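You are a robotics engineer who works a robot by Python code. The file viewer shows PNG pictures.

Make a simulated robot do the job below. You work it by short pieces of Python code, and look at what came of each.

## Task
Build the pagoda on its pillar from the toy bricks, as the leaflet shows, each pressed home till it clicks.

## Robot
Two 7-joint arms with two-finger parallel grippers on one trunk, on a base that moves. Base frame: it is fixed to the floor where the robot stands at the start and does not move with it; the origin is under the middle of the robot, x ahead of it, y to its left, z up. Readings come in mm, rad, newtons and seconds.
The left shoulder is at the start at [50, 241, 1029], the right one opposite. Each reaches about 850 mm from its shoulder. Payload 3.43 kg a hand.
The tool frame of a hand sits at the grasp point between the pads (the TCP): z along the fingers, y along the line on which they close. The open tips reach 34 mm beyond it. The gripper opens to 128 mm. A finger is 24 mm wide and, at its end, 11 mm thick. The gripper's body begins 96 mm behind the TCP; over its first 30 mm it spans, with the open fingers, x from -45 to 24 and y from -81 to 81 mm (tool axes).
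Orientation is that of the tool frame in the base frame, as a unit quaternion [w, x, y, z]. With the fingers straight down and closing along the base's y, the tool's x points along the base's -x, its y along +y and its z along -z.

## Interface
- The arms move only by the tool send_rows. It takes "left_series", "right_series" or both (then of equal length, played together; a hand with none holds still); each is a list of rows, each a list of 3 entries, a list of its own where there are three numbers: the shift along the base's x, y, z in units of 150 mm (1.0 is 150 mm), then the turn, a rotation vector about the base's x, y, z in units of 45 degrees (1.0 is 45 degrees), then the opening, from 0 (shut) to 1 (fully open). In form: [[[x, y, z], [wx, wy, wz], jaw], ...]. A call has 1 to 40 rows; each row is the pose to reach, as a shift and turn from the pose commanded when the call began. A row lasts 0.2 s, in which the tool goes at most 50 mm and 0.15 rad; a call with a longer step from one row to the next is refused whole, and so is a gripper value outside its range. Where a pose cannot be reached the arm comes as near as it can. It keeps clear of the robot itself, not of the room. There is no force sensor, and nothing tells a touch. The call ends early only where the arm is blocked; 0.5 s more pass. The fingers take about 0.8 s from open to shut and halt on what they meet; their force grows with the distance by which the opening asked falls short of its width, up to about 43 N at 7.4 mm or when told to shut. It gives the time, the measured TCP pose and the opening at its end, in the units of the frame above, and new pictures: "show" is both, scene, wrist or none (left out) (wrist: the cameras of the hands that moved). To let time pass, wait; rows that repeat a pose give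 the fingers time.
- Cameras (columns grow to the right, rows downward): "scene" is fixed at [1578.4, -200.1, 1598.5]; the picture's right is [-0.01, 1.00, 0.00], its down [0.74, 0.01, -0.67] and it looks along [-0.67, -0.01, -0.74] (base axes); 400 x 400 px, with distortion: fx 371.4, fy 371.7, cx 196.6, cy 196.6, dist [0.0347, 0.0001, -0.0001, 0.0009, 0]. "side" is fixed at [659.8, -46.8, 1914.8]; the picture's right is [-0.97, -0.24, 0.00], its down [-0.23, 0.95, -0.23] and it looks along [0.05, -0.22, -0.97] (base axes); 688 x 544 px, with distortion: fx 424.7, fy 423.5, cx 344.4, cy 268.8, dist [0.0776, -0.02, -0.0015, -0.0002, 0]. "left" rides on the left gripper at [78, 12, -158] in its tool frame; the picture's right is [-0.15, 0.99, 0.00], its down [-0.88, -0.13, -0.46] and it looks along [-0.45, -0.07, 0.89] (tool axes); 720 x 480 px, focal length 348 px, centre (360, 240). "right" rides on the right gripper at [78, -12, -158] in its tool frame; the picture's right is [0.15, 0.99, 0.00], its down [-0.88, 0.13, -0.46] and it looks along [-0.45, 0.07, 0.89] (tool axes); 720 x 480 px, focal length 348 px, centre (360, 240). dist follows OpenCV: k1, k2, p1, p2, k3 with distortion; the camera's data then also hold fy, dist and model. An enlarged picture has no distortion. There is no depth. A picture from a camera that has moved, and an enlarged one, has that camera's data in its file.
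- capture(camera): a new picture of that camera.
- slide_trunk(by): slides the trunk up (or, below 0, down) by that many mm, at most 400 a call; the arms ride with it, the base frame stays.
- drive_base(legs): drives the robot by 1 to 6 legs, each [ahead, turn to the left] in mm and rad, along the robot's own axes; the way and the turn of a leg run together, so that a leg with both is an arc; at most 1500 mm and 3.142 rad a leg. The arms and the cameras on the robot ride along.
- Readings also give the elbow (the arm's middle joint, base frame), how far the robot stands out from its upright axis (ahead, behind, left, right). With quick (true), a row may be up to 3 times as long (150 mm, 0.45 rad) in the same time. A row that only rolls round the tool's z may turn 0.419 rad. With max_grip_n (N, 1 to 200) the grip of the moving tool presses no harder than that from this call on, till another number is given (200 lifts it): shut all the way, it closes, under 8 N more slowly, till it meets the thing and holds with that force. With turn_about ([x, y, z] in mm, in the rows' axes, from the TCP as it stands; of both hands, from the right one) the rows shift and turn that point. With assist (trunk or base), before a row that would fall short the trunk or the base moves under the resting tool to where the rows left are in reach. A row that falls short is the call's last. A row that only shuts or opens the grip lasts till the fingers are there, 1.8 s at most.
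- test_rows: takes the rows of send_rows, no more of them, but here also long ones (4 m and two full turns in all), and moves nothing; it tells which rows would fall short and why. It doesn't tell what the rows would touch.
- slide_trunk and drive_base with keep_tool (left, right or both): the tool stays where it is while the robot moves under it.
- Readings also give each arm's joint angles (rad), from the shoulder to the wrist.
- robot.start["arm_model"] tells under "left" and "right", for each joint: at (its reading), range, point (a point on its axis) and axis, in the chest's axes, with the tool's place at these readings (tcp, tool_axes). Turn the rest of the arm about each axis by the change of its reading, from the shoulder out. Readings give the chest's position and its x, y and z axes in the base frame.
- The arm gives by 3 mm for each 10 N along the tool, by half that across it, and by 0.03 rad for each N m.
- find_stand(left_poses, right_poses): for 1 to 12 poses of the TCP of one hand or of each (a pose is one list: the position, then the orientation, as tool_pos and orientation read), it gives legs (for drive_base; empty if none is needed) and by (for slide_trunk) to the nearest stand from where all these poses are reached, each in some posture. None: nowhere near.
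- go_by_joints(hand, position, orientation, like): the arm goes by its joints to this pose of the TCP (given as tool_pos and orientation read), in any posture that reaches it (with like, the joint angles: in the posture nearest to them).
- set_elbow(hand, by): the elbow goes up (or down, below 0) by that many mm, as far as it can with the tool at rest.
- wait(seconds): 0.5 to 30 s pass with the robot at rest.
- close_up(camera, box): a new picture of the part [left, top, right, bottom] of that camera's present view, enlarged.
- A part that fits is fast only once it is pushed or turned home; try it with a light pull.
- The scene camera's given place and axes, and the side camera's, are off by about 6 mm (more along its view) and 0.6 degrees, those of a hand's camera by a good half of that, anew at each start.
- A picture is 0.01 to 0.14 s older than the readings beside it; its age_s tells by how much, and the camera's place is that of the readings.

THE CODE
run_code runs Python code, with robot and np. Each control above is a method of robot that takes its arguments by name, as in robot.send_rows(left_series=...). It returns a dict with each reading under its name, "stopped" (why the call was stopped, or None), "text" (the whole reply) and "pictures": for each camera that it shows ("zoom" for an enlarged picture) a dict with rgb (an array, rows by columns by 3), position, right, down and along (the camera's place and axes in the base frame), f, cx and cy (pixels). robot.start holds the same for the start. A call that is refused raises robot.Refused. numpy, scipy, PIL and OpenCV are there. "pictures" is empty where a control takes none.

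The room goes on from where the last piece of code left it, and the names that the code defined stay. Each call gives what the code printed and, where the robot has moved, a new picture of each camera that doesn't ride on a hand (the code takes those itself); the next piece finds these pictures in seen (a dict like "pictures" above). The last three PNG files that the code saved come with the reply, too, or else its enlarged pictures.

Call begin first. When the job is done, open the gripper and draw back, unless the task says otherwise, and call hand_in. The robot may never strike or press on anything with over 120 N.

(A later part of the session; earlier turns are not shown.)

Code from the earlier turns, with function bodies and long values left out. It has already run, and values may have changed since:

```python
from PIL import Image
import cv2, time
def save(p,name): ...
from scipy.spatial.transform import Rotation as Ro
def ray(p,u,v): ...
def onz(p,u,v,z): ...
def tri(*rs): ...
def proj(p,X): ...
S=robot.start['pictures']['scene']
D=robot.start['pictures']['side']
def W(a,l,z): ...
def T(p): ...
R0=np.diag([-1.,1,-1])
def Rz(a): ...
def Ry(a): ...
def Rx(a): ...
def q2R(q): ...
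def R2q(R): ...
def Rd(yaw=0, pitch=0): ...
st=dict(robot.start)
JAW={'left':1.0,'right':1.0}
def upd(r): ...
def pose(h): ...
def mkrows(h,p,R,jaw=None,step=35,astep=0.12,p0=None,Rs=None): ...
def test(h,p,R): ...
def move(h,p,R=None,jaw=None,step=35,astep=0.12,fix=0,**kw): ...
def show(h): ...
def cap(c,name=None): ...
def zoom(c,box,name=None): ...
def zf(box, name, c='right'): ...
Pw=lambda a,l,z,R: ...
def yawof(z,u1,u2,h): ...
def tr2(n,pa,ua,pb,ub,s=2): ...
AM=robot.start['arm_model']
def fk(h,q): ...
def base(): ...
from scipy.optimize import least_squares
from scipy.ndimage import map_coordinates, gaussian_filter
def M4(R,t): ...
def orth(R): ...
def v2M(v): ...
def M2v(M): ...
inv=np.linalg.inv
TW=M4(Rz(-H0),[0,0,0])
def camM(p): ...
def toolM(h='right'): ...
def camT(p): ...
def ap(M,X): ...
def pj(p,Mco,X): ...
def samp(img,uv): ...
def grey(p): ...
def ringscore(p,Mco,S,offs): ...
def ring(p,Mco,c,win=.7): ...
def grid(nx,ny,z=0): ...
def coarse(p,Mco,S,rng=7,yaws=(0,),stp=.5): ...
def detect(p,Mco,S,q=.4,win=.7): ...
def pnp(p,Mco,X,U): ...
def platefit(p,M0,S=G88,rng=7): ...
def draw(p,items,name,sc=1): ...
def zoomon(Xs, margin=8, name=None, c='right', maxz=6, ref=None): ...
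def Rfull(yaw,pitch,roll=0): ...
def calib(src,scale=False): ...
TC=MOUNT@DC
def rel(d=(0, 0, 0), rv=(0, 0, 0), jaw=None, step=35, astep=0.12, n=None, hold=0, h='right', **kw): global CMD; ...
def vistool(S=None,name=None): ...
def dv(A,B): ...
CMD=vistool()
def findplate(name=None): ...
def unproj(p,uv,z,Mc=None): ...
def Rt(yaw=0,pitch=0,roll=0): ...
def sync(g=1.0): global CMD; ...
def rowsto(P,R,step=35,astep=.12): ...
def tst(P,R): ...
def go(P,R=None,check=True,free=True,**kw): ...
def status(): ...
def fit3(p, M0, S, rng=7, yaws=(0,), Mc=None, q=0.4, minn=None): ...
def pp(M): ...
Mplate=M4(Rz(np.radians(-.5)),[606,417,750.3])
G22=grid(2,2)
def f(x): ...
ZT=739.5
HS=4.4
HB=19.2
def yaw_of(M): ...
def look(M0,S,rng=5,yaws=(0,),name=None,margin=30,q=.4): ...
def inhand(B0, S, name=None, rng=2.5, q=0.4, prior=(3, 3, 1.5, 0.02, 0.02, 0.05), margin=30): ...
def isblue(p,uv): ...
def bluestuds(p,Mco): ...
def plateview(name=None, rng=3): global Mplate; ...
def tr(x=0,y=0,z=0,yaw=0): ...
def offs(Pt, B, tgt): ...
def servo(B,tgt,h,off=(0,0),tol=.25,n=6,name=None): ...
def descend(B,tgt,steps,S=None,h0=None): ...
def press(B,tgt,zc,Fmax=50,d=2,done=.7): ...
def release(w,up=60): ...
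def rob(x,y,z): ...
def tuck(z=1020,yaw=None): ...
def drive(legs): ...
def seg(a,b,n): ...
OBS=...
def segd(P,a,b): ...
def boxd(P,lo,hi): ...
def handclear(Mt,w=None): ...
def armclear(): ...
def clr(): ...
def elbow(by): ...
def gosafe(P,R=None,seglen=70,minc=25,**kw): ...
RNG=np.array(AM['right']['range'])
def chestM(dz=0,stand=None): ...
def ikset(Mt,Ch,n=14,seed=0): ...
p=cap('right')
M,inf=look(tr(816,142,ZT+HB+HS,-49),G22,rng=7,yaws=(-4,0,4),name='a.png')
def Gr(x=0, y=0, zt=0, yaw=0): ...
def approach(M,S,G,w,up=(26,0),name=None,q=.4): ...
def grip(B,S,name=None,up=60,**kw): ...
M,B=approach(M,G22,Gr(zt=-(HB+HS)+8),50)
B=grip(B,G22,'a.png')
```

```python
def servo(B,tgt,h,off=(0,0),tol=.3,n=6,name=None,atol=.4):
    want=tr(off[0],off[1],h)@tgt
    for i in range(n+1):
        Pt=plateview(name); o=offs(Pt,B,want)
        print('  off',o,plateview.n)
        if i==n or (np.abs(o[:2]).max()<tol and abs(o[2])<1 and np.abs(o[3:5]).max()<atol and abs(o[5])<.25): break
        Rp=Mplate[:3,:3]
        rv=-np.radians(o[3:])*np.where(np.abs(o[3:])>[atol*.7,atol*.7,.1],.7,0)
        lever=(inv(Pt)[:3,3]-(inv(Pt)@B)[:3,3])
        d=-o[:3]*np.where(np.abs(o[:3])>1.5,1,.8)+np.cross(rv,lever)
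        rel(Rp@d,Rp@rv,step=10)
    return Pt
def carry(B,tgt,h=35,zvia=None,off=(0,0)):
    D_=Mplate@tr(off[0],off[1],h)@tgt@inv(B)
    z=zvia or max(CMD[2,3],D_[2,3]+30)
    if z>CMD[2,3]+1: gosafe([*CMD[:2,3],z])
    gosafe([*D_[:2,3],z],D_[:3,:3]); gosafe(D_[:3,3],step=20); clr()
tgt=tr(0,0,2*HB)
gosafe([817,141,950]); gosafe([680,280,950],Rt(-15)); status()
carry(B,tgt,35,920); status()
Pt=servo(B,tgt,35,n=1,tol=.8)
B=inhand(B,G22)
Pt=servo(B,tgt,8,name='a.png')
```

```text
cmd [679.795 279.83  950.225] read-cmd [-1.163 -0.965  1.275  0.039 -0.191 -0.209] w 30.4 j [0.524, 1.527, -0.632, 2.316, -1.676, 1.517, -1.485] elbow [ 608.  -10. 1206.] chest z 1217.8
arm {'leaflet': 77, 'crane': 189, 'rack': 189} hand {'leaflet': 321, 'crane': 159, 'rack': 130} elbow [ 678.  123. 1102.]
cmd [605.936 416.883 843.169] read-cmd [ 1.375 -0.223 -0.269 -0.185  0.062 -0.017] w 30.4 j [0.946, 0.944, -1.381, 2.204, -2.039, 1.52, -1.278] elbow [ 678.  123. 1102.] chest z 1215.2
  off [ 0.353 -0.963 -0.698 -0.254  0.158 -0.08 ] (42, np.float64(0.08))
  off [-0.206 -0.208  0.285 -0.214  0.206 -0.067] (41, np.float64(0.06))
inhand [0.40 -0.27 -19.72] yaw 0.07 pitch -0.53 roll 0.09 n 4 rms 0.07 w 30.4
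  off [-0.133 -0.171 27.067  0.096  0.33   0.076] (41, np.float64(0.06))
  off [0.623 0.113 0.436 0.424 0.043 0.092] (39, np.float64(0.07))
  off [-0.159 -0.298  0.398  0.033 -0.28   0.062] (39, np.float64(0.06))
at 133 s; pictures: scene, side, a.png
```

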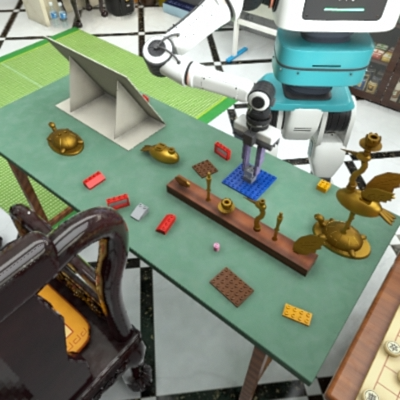

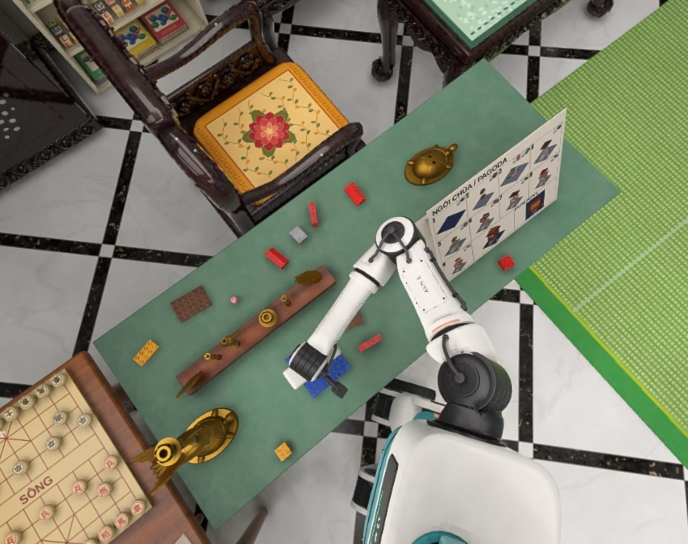

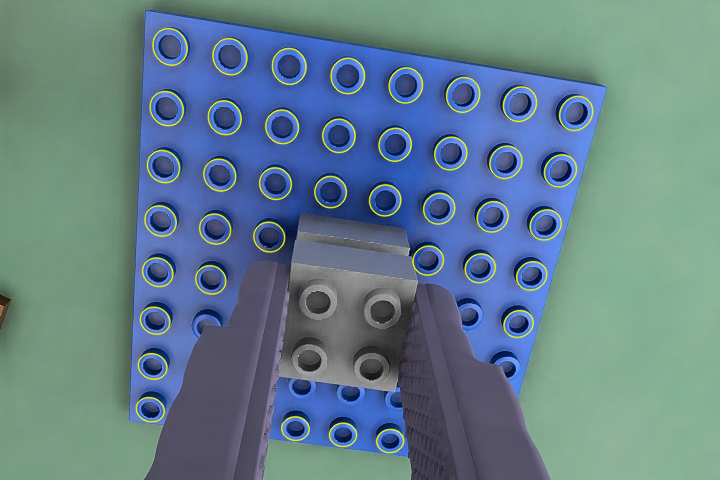

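```python
def enter(B,tgt,off=(0,0)):
    Pt=servo(B,tgt,5.6,off=off,tol=.35,n=4)
    zc=offs(Pt,B,tgt)[2]
    return descend(B,tgt,[2,2],h0=zc)
def finish(B,S,tgt,zc,extra=3,pull=True,name='a.png'):
    zc,Pt=descend(B,tgt,[extra],h0=zc)
    B2=inhand(B,S,name); o=offs(Pt,B2,tgt); print('pressed',o)
    rel((0,0,offs(Pt,B,tgt)[2]-zc),step=4)
    Pt=plateview(); print('unloaded',offs(Pt,B2,tgt))
    if pull:
        rel((0,0,2.5),step=4); Pt=plateview(); print('pulled 2.5',offs(Pt,B2,tgt))
        rel((0,0,-2.5),step=4)
    return B2
zc,Pt=enter(B,tgt)
zc,Pt=press(B,tgt,zc,40)
if offs(Pt,B,tgt)[2]<.7: B2=finish(B,G22,tgt,zc)
clr()
```

```text
off [-0.19  -0.304  2.81   0.043 -0.322  0.061] (39, np.float64(0.07))
  off [-0.399  0.617 -0.344 -0.331  0.101  0.076] (41, np.float64(0.09))
  off [-0.542  0.296  0.493  0.095  0.44   0.128] (41, np.float64(0.09))
  off [ 0.423 -0.543  0.055  0.37   0.017  0.069] (41, np.float64(0.08))
  off [ 0.073 -0.202 -0.26   0.014 -0.244  0.071] (41, np.float64(0.09))
cmd h 3.3 tool-based off [ 0.476 -0.168  3.936 -0.062 -0.31   0.069] F~2 plate [605.5 416.9] (41, np.float64(0.07))
cmd h 1.3 tool-based off [ 0.238 -0.105  3.184 -0.001 -0.301  0.061] F~6 plate [605.2 417. ] (41, np.float64(0.07))
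cmd h -0.7 tool-based off [ 0.244 -0.032  2.775 -0.036 -0.33   0.061] F~11 (41, np.float64(0.08))
cmd h -2.7 tool-based off [ 0.219  0.021  1.119 -0.112 -0.392  0.085] F~13 (41, np.float64(0.08))
cmd h -4.7 tool-based off [ 0.207  0.064 -0.054 -0.186 -0.382  0.044] F~15 (41, np.float64(0.08))
cmd h -7.7 tool-based off [ 0.233 -0.006 -0.193  0.001 -0.315  0.086] F~25 plate [605.3 417.4] (41, np.float64(0.08))
inhand [0.32 -0.29 -19.56] yaw 0.09 pitch -0.33 roll 0.02 n 4 rms 0.07 w 30.4
pressed [ 0.157 -0.032 -0.029 -0.067 -0.11   0.098]
unloaded [ 0.169 -0.037  0.009 -0.044 -0.107  0.098]
pulled 2.5 [ 0.161 -0.027  0.027 -0.074 -0.106  0.101]
arm {'leaflet': 71, 'crane': 184, 'rack': 170} hand {'leaflet': 323, 'crane': 164, 'rack': 123} elbow [ 672.  131. 1088.]
at 139 s; pictures: scene, side, a.png
```

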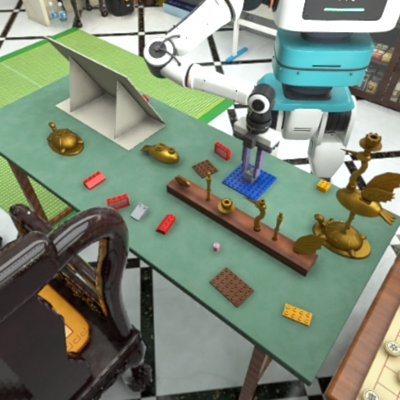

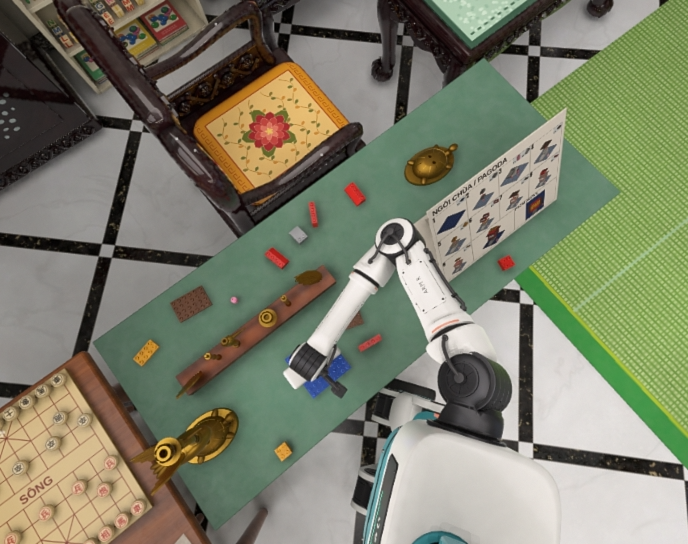

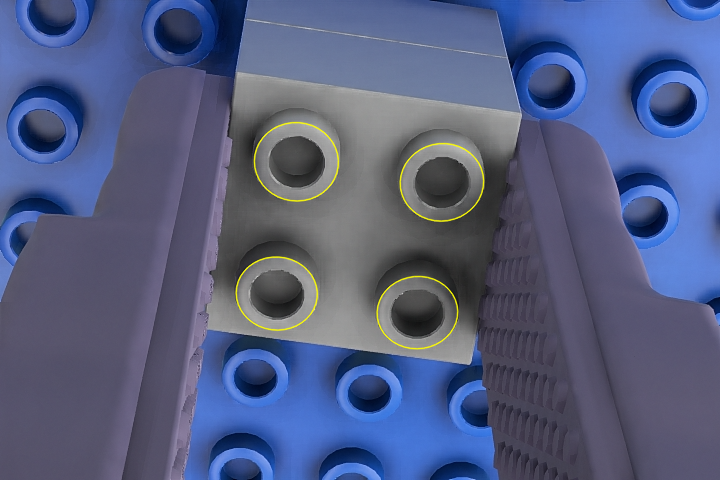

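```python
release(48)
gosafe([606,417,930]); gosafe([680,280,960],Rt(-40)); clr()
gosafe([860,220,960],Rt(-110)); clr(); status()
gosafe([922,238,870],Rt(-177)); clr(); status()
G12=grid(1,2)
M,inf=look(tr(909,237.6,ZT+HB+HS,183),G12,rng=6,yaws=(-5,0,5),name='a.png',margin=60); print(pp(M),inf['n'],inf['rms'])
cap('right','b.png')
```

```text
arm {'leaflet': 154, 'crane': 360, 'rack': 281} hand {'leaflet': 185, 'crane': 306, 'rack': 96} elbow [ 607.  -13. 1213.]
arm {'leaflet': 123, 'crane': 463, 'rack': 301} hand {'leaflet': 208, 'crane': 399, 'rack': 106} elbow [ 636.   21. 1194.]
cmd [859.943 220.093 959.91 ] read-cmd [-0.321  0.529 -0.51  -0.022  0.136  0.124] w 48.5 j [1.07, 1.389, -1.056, 1.593, -1.656, 1.595, -0.424] elbow [ 636.   21. 1194.] chest z 1218.5
arm {'leaflet': 88, 'crane': 459, 'rack': 244} hand {'leaflet': 229, 'crane': 414, 'rack': 118} elbow [ 671.   80. 1150.]
cmd [922.039 237.935 869.97 ] read-cmd [ 0.224 -0.368 -0.17  -0.091 -0.034 -0.245] w 48.5 j [1.028, 1.129, -1.126, 1.173, -1.756, 1.435, 0.578] elbow [ 671.   80. 1150.] chest z 1220.9
[909.47 236.98 763.10] yaw -176.55 pitch 0.00 roll 0.00 2 0.01
at 152 s; pictures: scene, side, a.png, b.png
```

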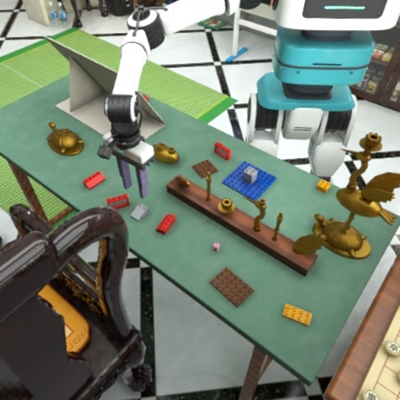

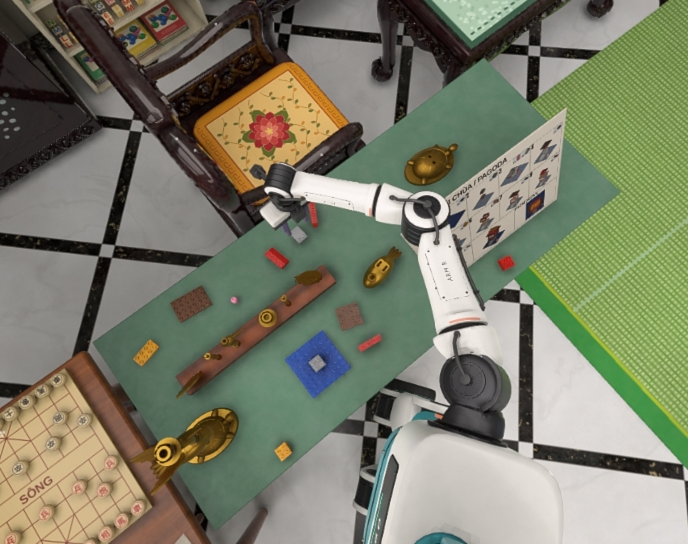

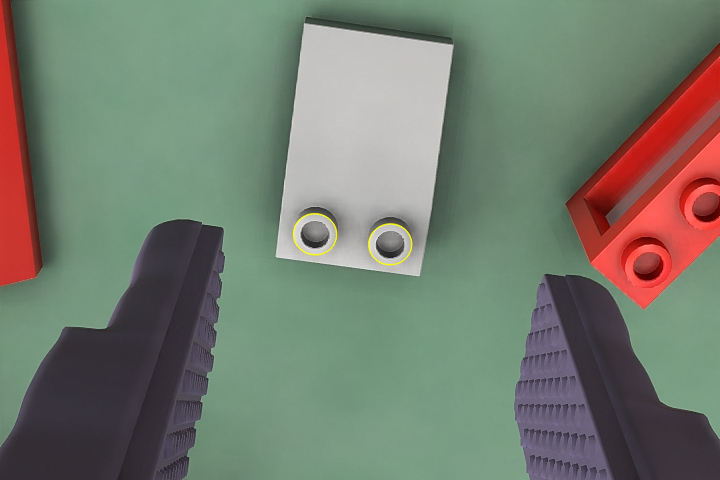

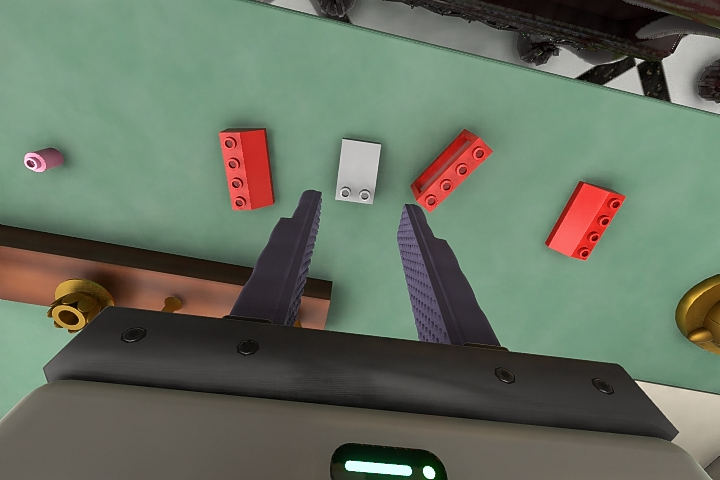

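```python
Mgs=M
ca=zoom('side',[40,0,380,269],'a.png')
cb=zoom('scene',[0,170,200,370]); Image.fromarray(cb['rgb']).resize((800,800),Image.LANCZOS).save('b.png')
for z_ in (700,800,900,1000,1100):
    print(z_,'scene top',T(onz(S,105,212,z_)).round(),'side rail',T(onz(D,165,150,z_)).round(),T(onz(D,215,200,z_)).round(),'arm',T(onz(D,355,130,z_)).round(),T(onz(D,260,205,z_)).round())
```

```text
700 scene top [957. 117. 700.] side rail [1411.  391.  700.] [1183.  366.  700.] arm [1104. -114.  700.] [1087.  269.  700.]
800 scene top [1003.  195.  800.] side rail [1340.  390.  800.] [1131.  366.  800.] arm [1058.  -74.  800.] [1042.  277.  800.]
900 scene top [1049.  272.  900.] side rail [1269.  388.  900.] [1079.  366.  900.] arm [1013.  -34.  900.] [998. 285. 900.]
1000 scene top [1094.  350. 1000.] side rail [1198.  386. 1000.] [1026.  367. 1000.] arm [ 967.    5. 1000.] [ 954.  294. 1000.]
1100 scene top [1140.  427. 1100.] side rail [1127.  384. 1100.] [ 974.  367. 1100.] arm [ 921.   45. 1100.] [ 910.  302. 1100.]
at 152 s; pictures: a.png, b.png
```

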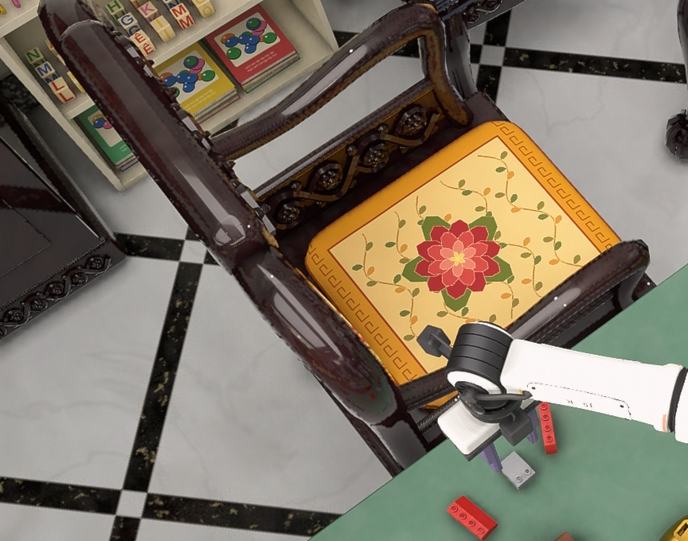

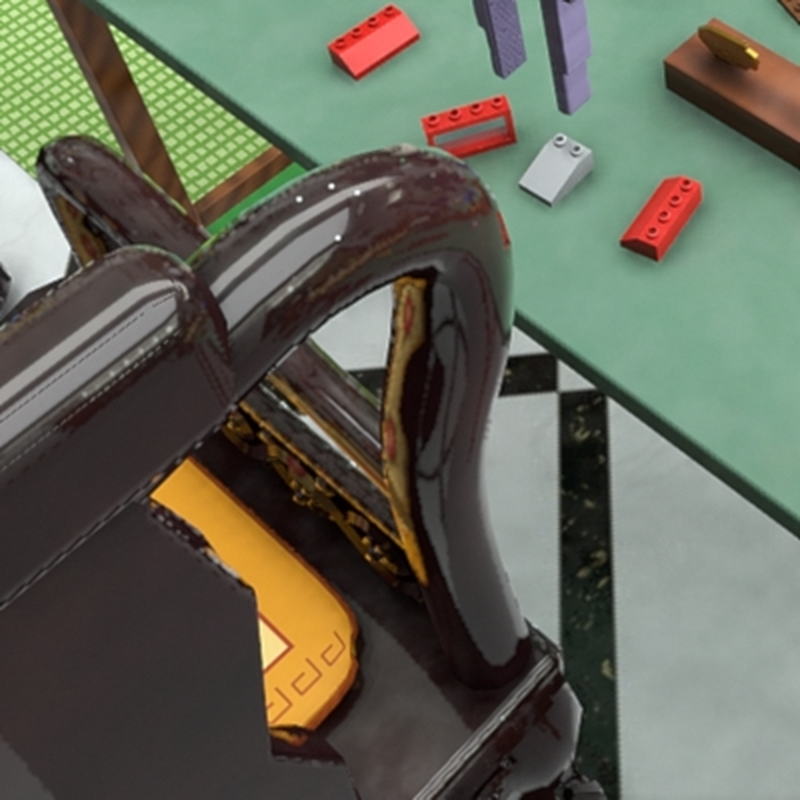

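```python
OBS['chair']=np.vstack([seg([1055,l_,700],[1055,l_,960],14) for l_ in(320,360,400)]+[seg([1055,l_,960],[1150,l_,1030],6) for l_ in(320,360,400)]+[seg([1030,-100,760],[1030,320,760],20)])
def wire(p,Mco,lines,name,sc=2,base=None):
    im=cv2.resize(np.ascontiguousarray(p['rgb']).astype(np.uint8),None,fx=sc,fy=sc,interpolation=cv2.INTER_CUBIC)
    for L in lines:
        L=np.array(L,float)
        for a_,b_ in zip(L[:-1],L[1:]):
            n=max(2,int(np.linalg.norm(a_-b_)/1.5))
            for u in pj(p,Mco,np.linspace(a_,b_,n)): cv2.circle(im,tuple(((u*sc-.5)*16).astype(int).tolist()),20,(255,255,0),-1,cv2.LINE_AA,4)
    Image.fromarray(im).save(name)
hw=15.7; zb=-HS-HB
GSL=[[(7.7,-hw,-HS),(7.7,hw,-HS),(-8,hw,-HS),(-39.7,hw,zb+3.6),(-39.7,-hw,zb+3.6),(-8,-hw,-HS),(7.7,-hw,-HS)],[(-39.7,hw,zb),(-39.7,-hw,zb)]]
M,B=approach(Mgs,G12,Gr(x=-13,zt=-(HB+HS)+6.5),43)
p=zoomon(ap(M,[[-40,0,-20],[8,0,0]]),25); wire(p,inv(TC)@B,GSL,'a.png'); print(pp(M4(R0,[0,0,0])@B)); clr()
```

```text
to grasp [ -1.025   1.535 -24.673   0.087  -0.097   0.053] n 2 0.15 {'leaflet': 75, 'crane': 451, 'rack': 192, 'chair': 121}
to grasp [ 0.025  0.101 -0.247 -0.008 -0.023  0.242] n 2 0.05 {'leaflet': 72, 'crane': 448, 'rack': 172, 'chair': 111}
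[12.96 -0.04 -17.15] yaw 0.24 pitch 0.02 roll 0.01
arm {'leaflet': 72, 'crane': 448, 'rack': 172, 'chair': 111} hand {'leaflet': 237, 'crane': 419, 'rack': 75, 'chair': 46} elbow [ 670.  108. 1115.]
at 155 s; pictures: scene, side, a.png
```

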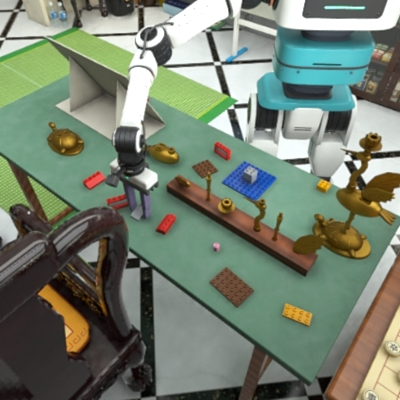

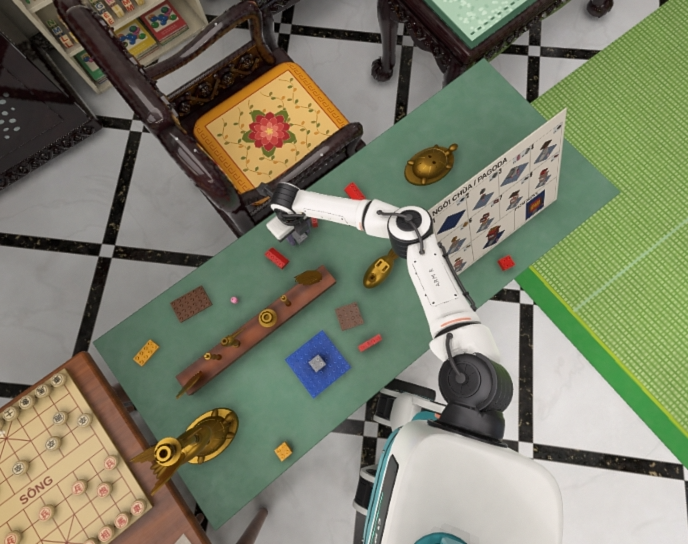

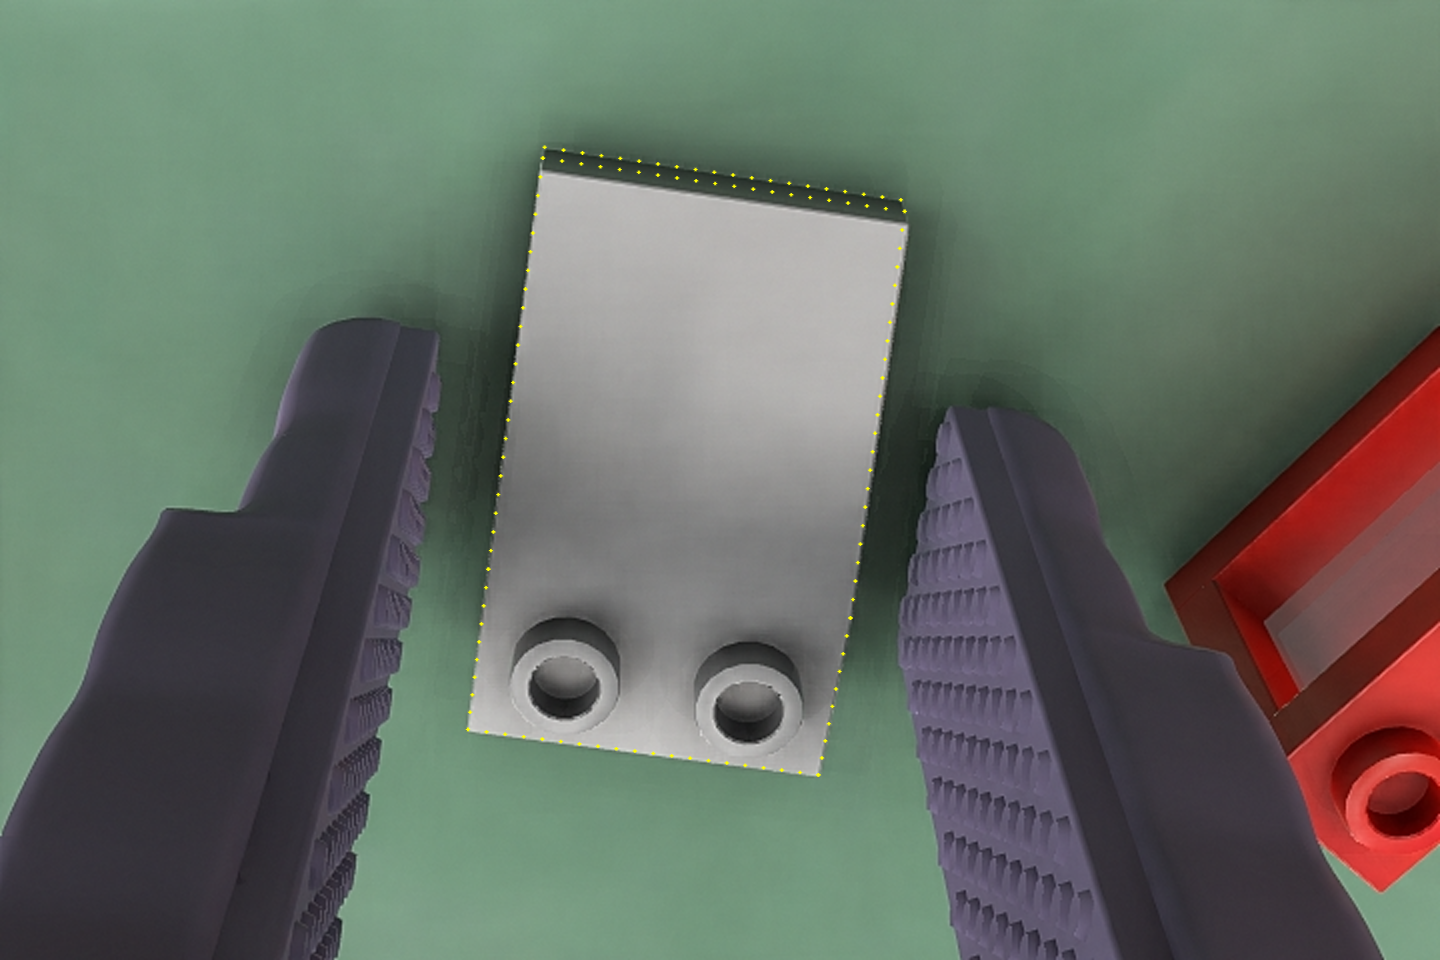

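```python
GSL=[[(7.7,-hw,-HS),(7.7,hw,-HS),(-8,hw,-HS),(-39.7,hw,zb+6.4),(-39.7,-hw,zb+6.4),(-8,-hw,-HS),(7.7,-hw,-HS)],[(-39.7,hw,zb),(-39.7,-hw,zb)]]
PR=(3,3,.6,.002,.002,.03)
rel(jaw=0,hold=1); B=inhand(B,G12,prior=PR)
rel((0,0,60),step=20); B=inhand(B,G12,prior=PR)
p=zoomon(ap(toolM()@B,[[-40,0,-20],[8,0,0]]),25); wire(p,inv(TC)@B,GSL,'a.png')
```

```text
inhand [13.07 -0.22 -17.29] yaw 0.33 pitch 0.02 roll 0.01 n 2 rms 0.01 w 30.2
inhand [13.03 -0.22 -17.23] yaw 0.35 pitch 0.02 roll 0.01 n 2 rms 0.00 w 30.2
at 158 s; pictures: scene, side, a.png
```

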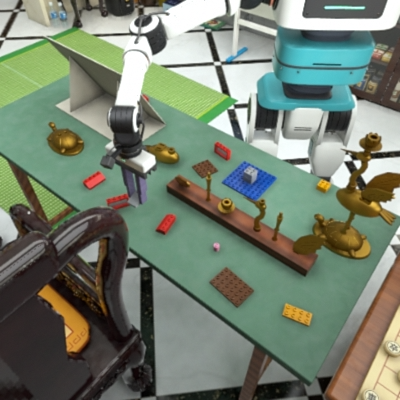

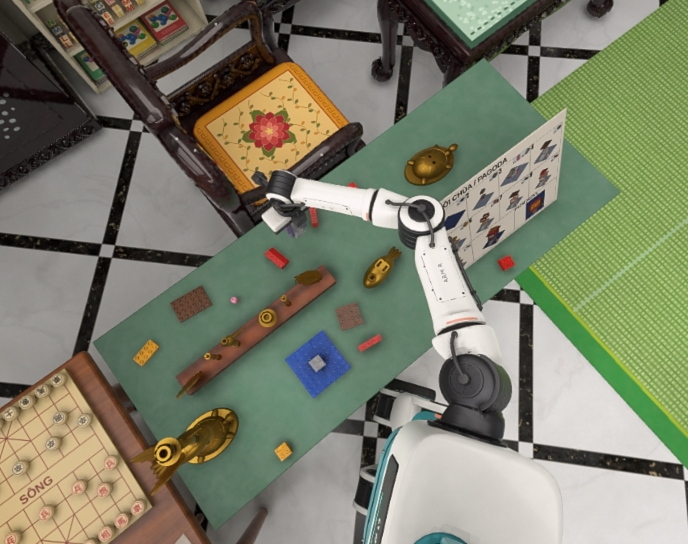

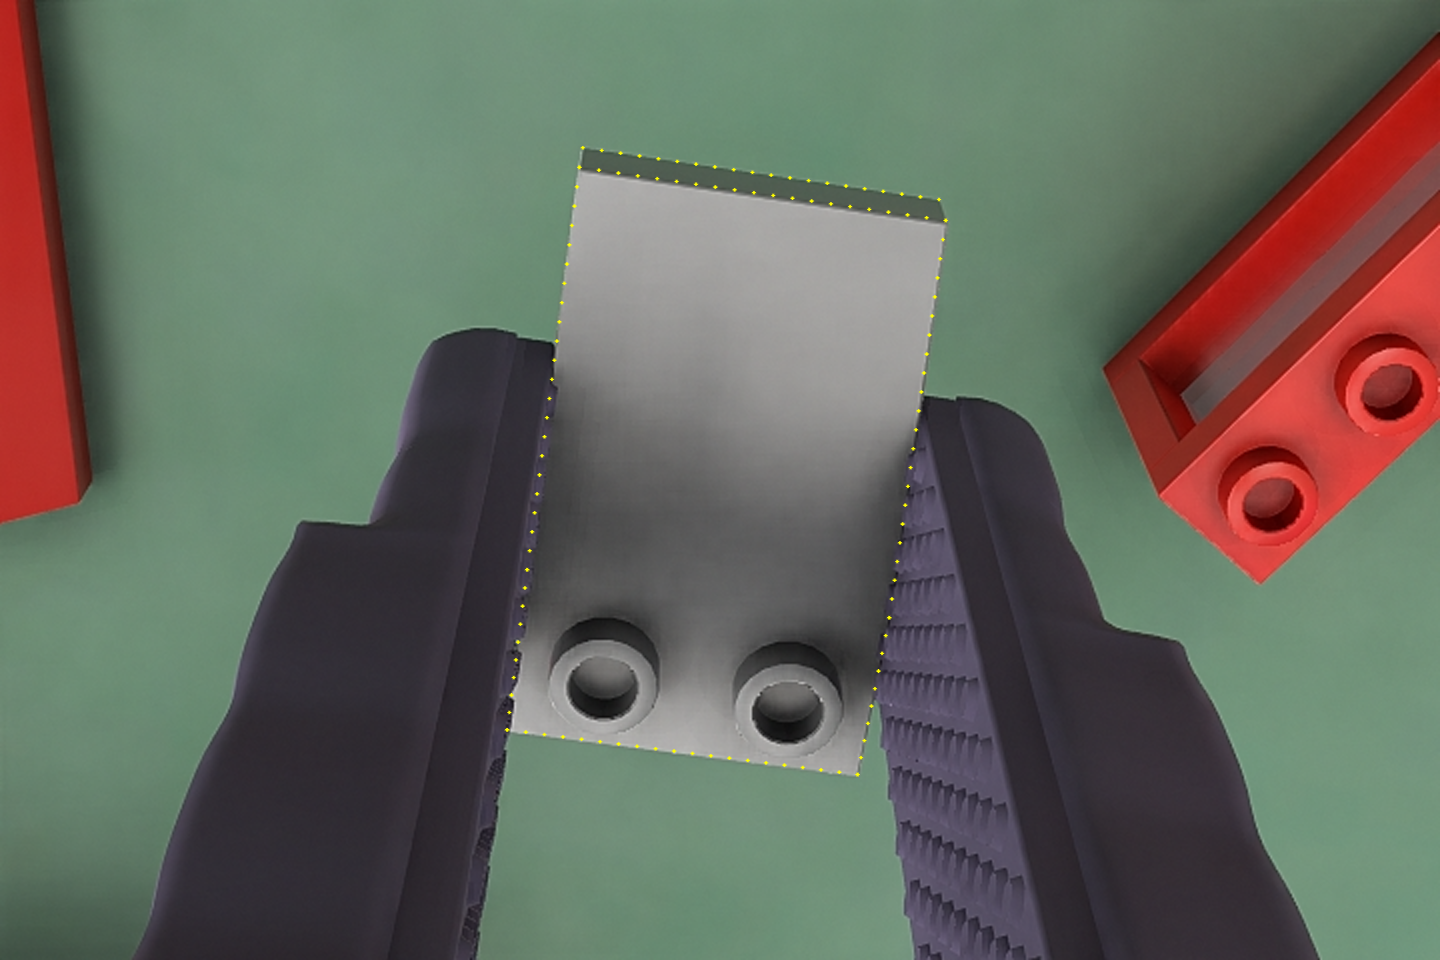

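```python
def edgepts(p,Mco,edges,win=.8):
    if 'sm' not in p: p['sm']=[gaussian_filter(np.log(p['rgb'][...,c].astype(np.float32)+15),.7) for c in range(3)]
    X=[];N=[];U=[]
    for a_,b_ in edges:
        a_=np.array(a_,float);b_=np.array(b_,float); P=np.linspace(a_,b_,max(3,int(np.linalg.norm(a_-b_)/1.5)))
        uv=pj(p,Mco,P); t=uv[-1]-uv[0]; t/=np.linalg.norm(t); n=np.array([-t[1],t[0]])
        s=p['f']/ap(Mco,P)[:,2].mean(); ks=np.arange(-win*s,win*s,.25)
        for x,u in zip(P,uv):
            q=u+ks[:,None]*n
            if q.min()<2 or q[:,0].max()>718 or q[:,1].max()>478: continue
            I=np.array([np.mean([samp(c,q+o*t) for o in(-2,0,2)],0) for c in p['sm']]); G=np.linalg.norm(I[:,4:]-I[:,:-4],axis=0); j=G.argmax()
            if 0<j<len(G)-1 and G[j]>.04: X.append(x);N.append(n);U.append(q[j+2])
    return np.array(X),np.array(N),np.array(U)
def inhand(B0,S,name=None,rng=2.5,q=.4,prior=(3,3,1.5,.02,.02,.05),margin=30,edges=None,lines=None):
    ext=S if edges is None else np.vstack([S,np.array(edges,float).reshape(-1,3)])
    p=zoomon(ap(toolM()@B0,ext),margin if edges is None else 18)
    Mco,sc=coarse(p,inv(TC)@B0,S[np.argsort(np.linalg.norm(S[:,:2],axis=1))[:12]],rng,(0,),.4)
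    M0=inv(TC)@B0; ee=0
    for it in range(3):
        X,U,Q=detect(p,Mco,S,q)
        if len(X)<1: raise RuntimeError('no studs')
        if edges is not None and it>0:
            EX,EN,EU=edgepts(p,Mco,edges); fe=lambda v:((pj(p,M0@v2M(v),EX)-EU)*EN).sum(1)/2.
        else: fe=lambda v:np.zeros(0)
        f=lambda v:np.r_[(pj(p,M0@v2M(v),X)-U).ravel()/.3,v/np.array(prior),fe(v)]
        s=least_squares(f,M2v(inv(M0)@Mco),loss='soft_l1',f_scale=1.); Mco=M0@v2M(s.x)
    if name:
        if lines is not None: wire(p,Mco,lines,name)
        else: draw(p,[(Mco,X,(255,255,0))],name)
    B=TC@Mco; ef=fe(s.x)
    print('inhand',pp(M4(R0,[0,0,0])@B),'n',len(X),'rms %.2f'%(np.sqrt(np.mean(s.fun[:2*len(X)]**2))*.3),'edge',len(ef),'%.2f'%(np.median(np.abs(ef))*2 if len(ef) else 0),'w',st['right_width'])
    return B
EGS=[[(-22,hw,-HS-14*.4),(-38,hw,-HS-30*.4)],[(-22,-hw,-HS-14*.4),(-38,-hw,-HS-30*.4)],[(7.7,-13,-HS),(7.7,13,-HS)],[(-39.7,-14,zb),(-39.7,14,zb)]]
B=inhand(B,G12,prior=PR,edges=EGS)
BIAS=tr(.15,-.03,0)
tgt=BIAS@tr(-24,0,HB)
gosafe([915,238,940]); gosafe([860,220,960],Rt(-110)); gosafe([680,280,960],Rt(-40))
carry(B,tgt,55,920,off=(-3,0)); status()
Pt=servo(B,tgt,55,off=(-3,0),n=1,tol=.8)
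B=inhand(B,G12,prior=PR,edges=EGS)
Pt=servo(B,tgt,25,off=(-2,0),n=2,tol=.6)
Pt=servo(B,tgt,9,off=(-1,0),n=2,tol=.5,name='a.png')
```

```text
inhand [13.01 -0.23 -17.15] yaw 0.34 pitch -0.01 roll 0.01 n 2 rms 0.11 edge 57 0.22 w 30.2
arm {'leaflet': 84, 'crane': 195, 'rack': 208, 'chair': 370} hand {'leaflet': 326, 'crane': 159, 'rack': 170, 'chair': 438} elbow [ 675.  141. 1096.]
cmd [565.068 418.058 841.671] read-cmd [ 0.316  0.625  0.129 -0.025  0.084  0.1  ] w 30.2 j [0.929, 0.885, -1.442, 2.292, -2.117, 1.552, -1.124] elbow [ 675.  141. 1096.] chest z 1219.3
  off [-0.725  0.281  0.285 -0.028  0.113  0.008] (25, np.float64(0.1))
inhand [12.86 -0.19 -16.85] yaw 0.24 pitch -0.04 roll 0.01 n 2 rms 0.15 edge 57 0.56 w 30.2
  off [-1.872  0.263 30.593  0.024  0.086 -0.09 ] (26, np.float64(0.08))
  off [-0.202  0.277 -0.18   0.031  0.057 -0.081] (21, np.float64(0.09))
  off [-1.214  0.253 15.8    0.059  0.045 -0.066] (21, np.float64(0.09))
  off [-0.473 -0.785 -0.479  0.053  0.027 -0.053] (18, np.float64(0.09))
  off [ 0.05  -0.358 -0.56   0.036  0.058 -0.065] (18, np.float64(0.08))
at 173 s; pictures: scene, side, a.png
```

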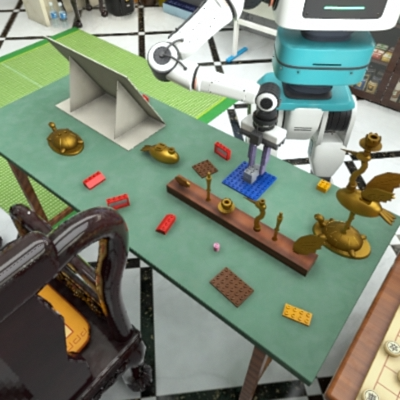

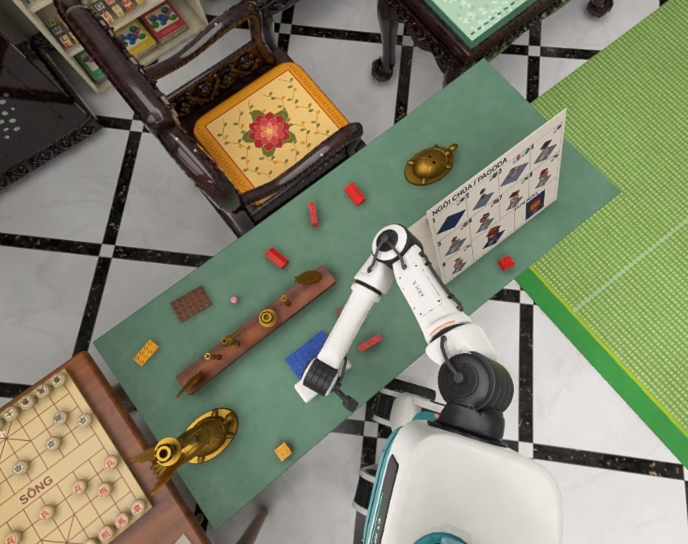

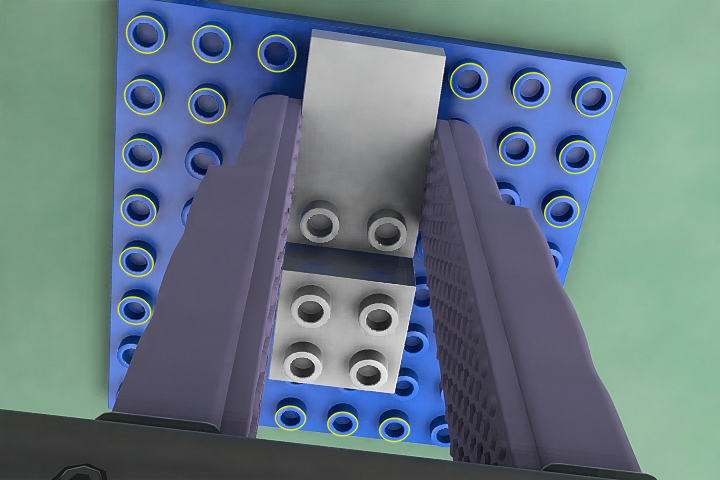

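```python
B=inhand(B,G12,prior=PR)
zc,Pt=enter(B,tgt,off=(-.2,0))
zc,Pt=press(B,tgt,zc,42)
B2=inhand(B,G12,'a.png',prior=(3,3,1,.01,.005,.03),edges=EGS,lines=GSL); print(offs(Pt,B2,tgt))
```

```text
inhand [12.96 -0.20 -17.06] yaw 0.29 pitch -0.04 roll 0.01 n 2 rms 0.04 edge 0 0.00 w 30.2
  off [-0.635 -0.363  2.648  0.024  0.076 -0.026] (18, np.float64(0.09))
  off [ 0.424  0.656  0.654  0.066  0.047 -0.008] (19, np.float64(0.09))
  off [-0.479  0.199  0.643  0.107  0.023 -0.013] (18, np.float64(0.07))
  off [ 0.078 -0.731 -0.434  0.063  0.052 -0.028] (18, np.float64(0.08))
  off [-0.563 -0.231  0.387  0.026  0.04  -0.036] (18, np.float64(0.07))
cmd h 4.0 tool-based off [0.055 0.052 3.571 0.055 0.01  0.099] F~-1 plate [605.9 418. ] (18, np.float64(0.07))
cmd h 2.0 tool-based off [ 0.044  0.037  3.184  0.1   -0.033  0.086] F~4 plate [606. 418.] (18, np.float64(0.08))
cmd h -0.0 tool-based off [ 0.034  0.036  3.017  0.076 -0.05   0.105] F~10 (18, np.float64(0.1))
cmd h -2.0 tool-based off [-0.01   0.033  2.98   0.113 -0.127  0.094] F~17 (18, np.float64(0.08))
cmd h -4.0 tool-based off [-0.001  0.034  2.618  0.139 -0.139  0.104] F~22 (18, np.float64(0.08))
cmd h -6.0 tool-based off [-0.03   0.036  0.005  0.156 -0.106  0.097] F~20 (18, np.float64(0.07))
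inhand [12.70 -0.25 -16.50] yaw 0.27 pitch -0.30 roll 0.11 n 2 rms 0.14 edge 57 0.30 w 30.2
[-0.291 -0.009  0.563  0.254 -0.36   0.077]
at 177 s; pictures: scene, side, a.png
```

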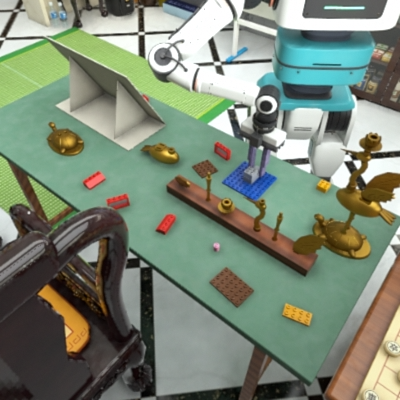

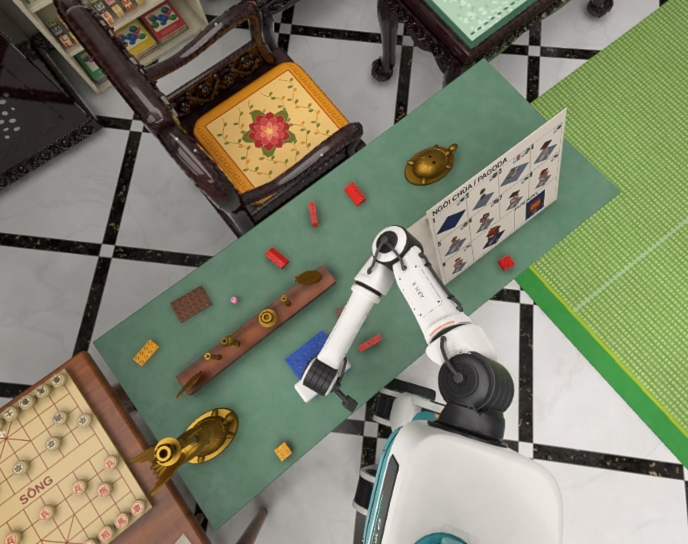

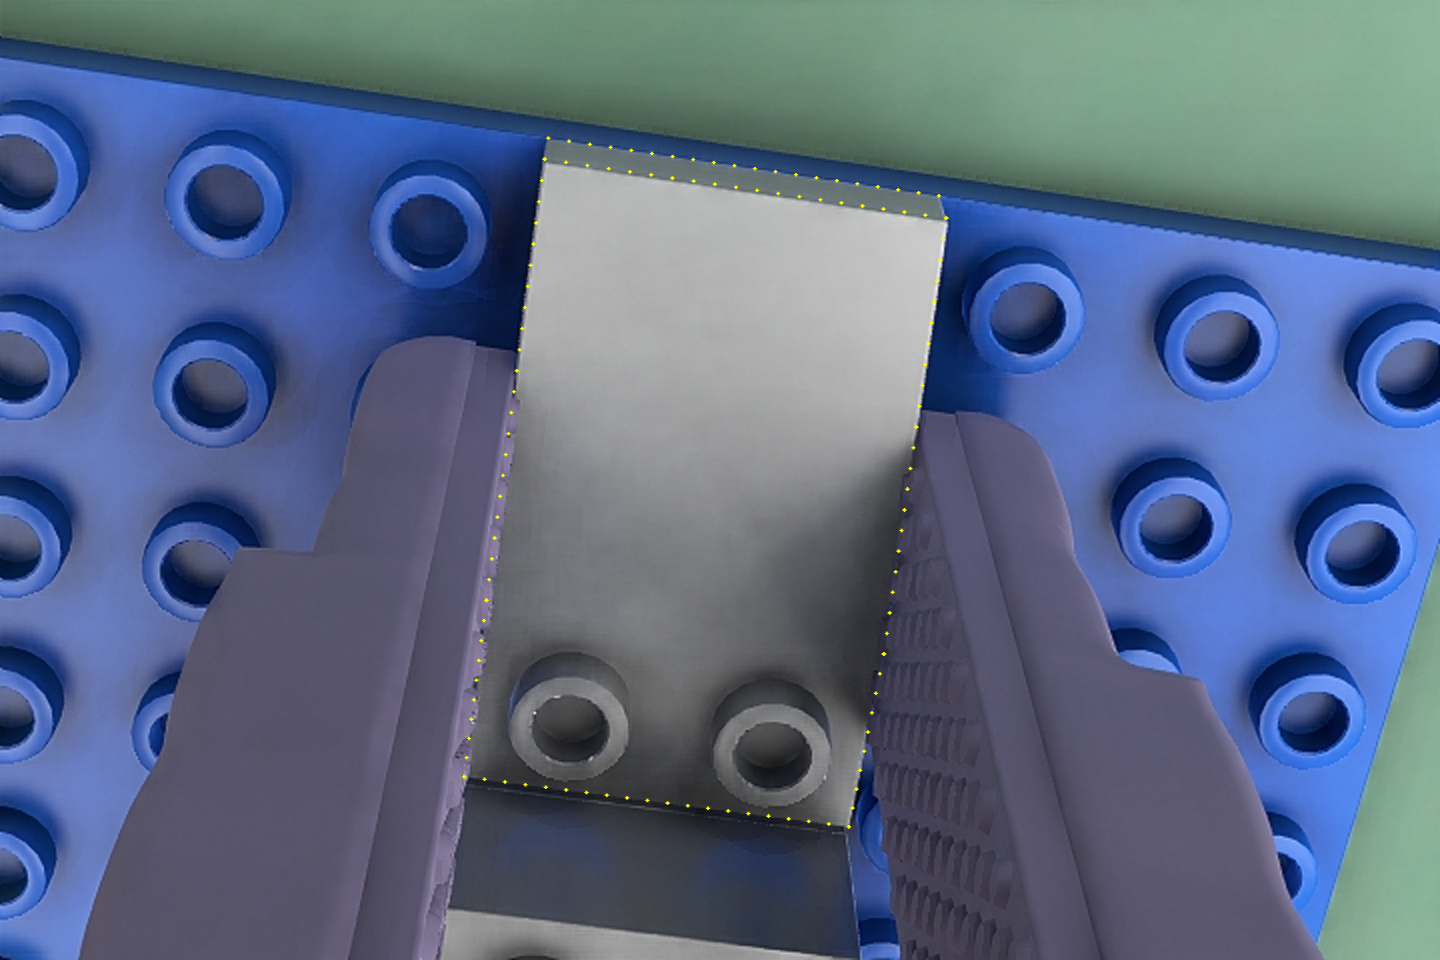

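```python
def finish(B,S,tgt,zc,extra=3,pull=True,name='a.png',**kw):
    zc,Pt=descend(B,tgt,[extra],h0=zc)
    B2=inhand(B,S,name,**kw); o=offs(Pt,B2,tgt); print('pressed',o)
    rel((0,0,offs(Pt,B,tgt)[2]-zc),step=4)
    Pt=plateview(); print('unloaded',offs(Pt,B2,tgt))
    if pull:
        rel((0,0,2.5),step=4); Pt=plateview(); print('pulled 2.5',offs(Pt,B2,tgt))
        rel((0,0,-2.5),step=4)
    return B2
B2=finish(B,G12,tgt,zc,extra=4,prior=(3,3,1,.002,.002,.03))
release(44,70)
Pt=plateview('a.png')
gosafe([600,417,990]); gosafe([740,440,990],Rt(-20)); clr()
print(tst([880,493,960],Rt(-60)))
for y in (0,-30,-60,-90): print(y,handclear(M4(Rt(y),[880,493,779]),30))
for o in ikset(M4(Rt(-60),[880,493,779]),chestM(),6): print(o[1].round(2),o[2].round(),o[3])
```

```text
cmd h -10.0 tool-based off [-0.028  0.042 -0.036  0.121 -0.165  0.097] F~33 plate [605.5 419.1] (18, np.float64(0.08))
inhand [12.97 -0.23 -17.06] yaw 0.21 pitch -0.04 roll 0.01 n 2 rms 0.00 edge 0 0.00 w 30.2
pressed [-0.015  0.019 -0.043  0.121 -0.165  0.018]
unloaded [-0.014 -0.001 -0.037  0.124 -0.163  0.023]
pulled 2.5 [-0.023  0.029  0.001  0.094 -0.144  0.011]
arm {'leaflet': 134, 'crane': 235, 'rack': 261, 'chair': 354} hand {'leaflet': 347, 'crane': 178, 'rack': 74, 'chair': 293} elbow [ 701.  147. 1162.]
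every row is in reach
0 {'leaflet': 431, 'crane': 206, 'rack': 42, 'chair': 131}
-30 {'leaflet': 430, 'crane': 191, 'rack': 25, 'chair': 143}
-60 {'leaflet': 425, 'crane': 186, 'rack': 30, 'chair': 125}
-90 {'leaflet': 449, 'crane': 207, 'rack': 25, 'chair': 106}
at 187 s; pictures: scene, side, a.png
```

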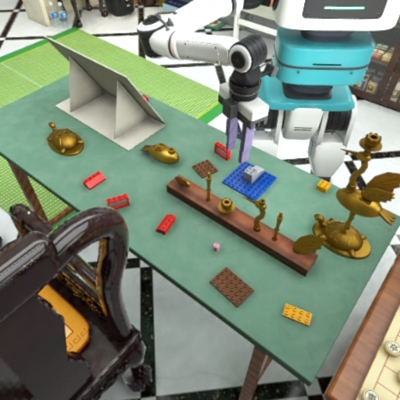

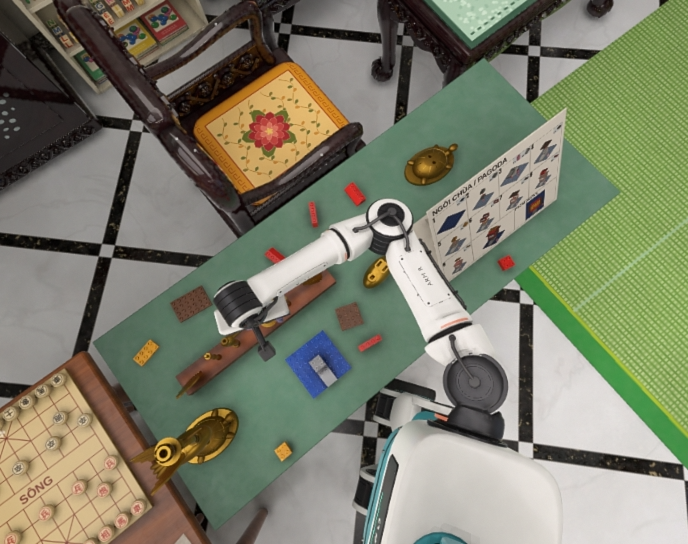

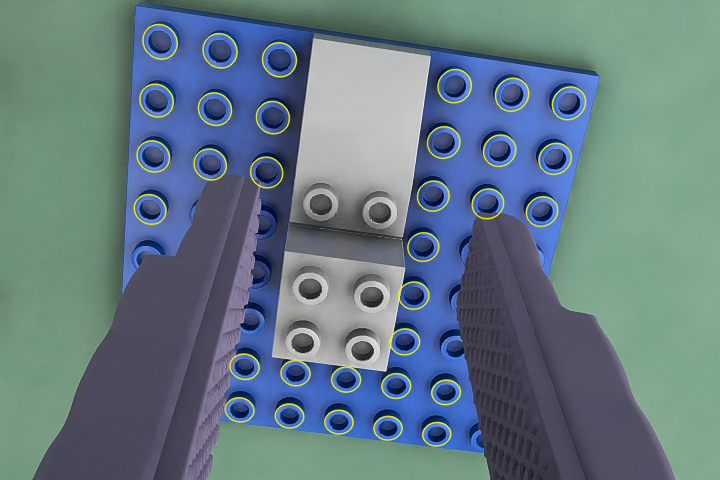

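```python
gosafe([880,493,980],Rt(0)); clr()
print(tst([880,493,779],Rt(0)))
gosafe([880,493,860]); clr(); status()
G11=grid(1,1)
M,inf=look(tr(880,493,ZT+HB+HS,0),G11,rng=9,name='a.png'); print(pp(M),inf['n'],inf['rms'],inf['Q'])
```

```text
arm {'leaflet': 218, 'crane': 265, 'rack': 247, 'chair': 269} hand {'leaflet': 431, 'crane': 219, 'rack': 106, 'chair': 172} elbow [ 712.  246. 1178.]
every row is in reach
arm {'leaflet': 199, 'crane': 242, 'rack': 163, 'chair': 185} hand {'leaflet': 426, 'crane': 203, 'rack': 70, 'chair': 131} elbow [ 701.  254. 1130.]
cmd [880.037 492.927 860.12 ] read-cmd [ 0.208 -0.411  0.68  -0.074 -0.041 -0.135] w 44.3 j [1.215, 0.557, -1.274, 0.958, -1.876, 1.482, -2.149] elbow [ 701.  254. 1130.] chest z 1217.9
[884.51 490.92 763.10] yaw -0.00 pitch 0.00 roll -0.00 1 0.0 [[2.963 4.605 0.958]]
at 191 s; pictures: scene, side, a.png
```

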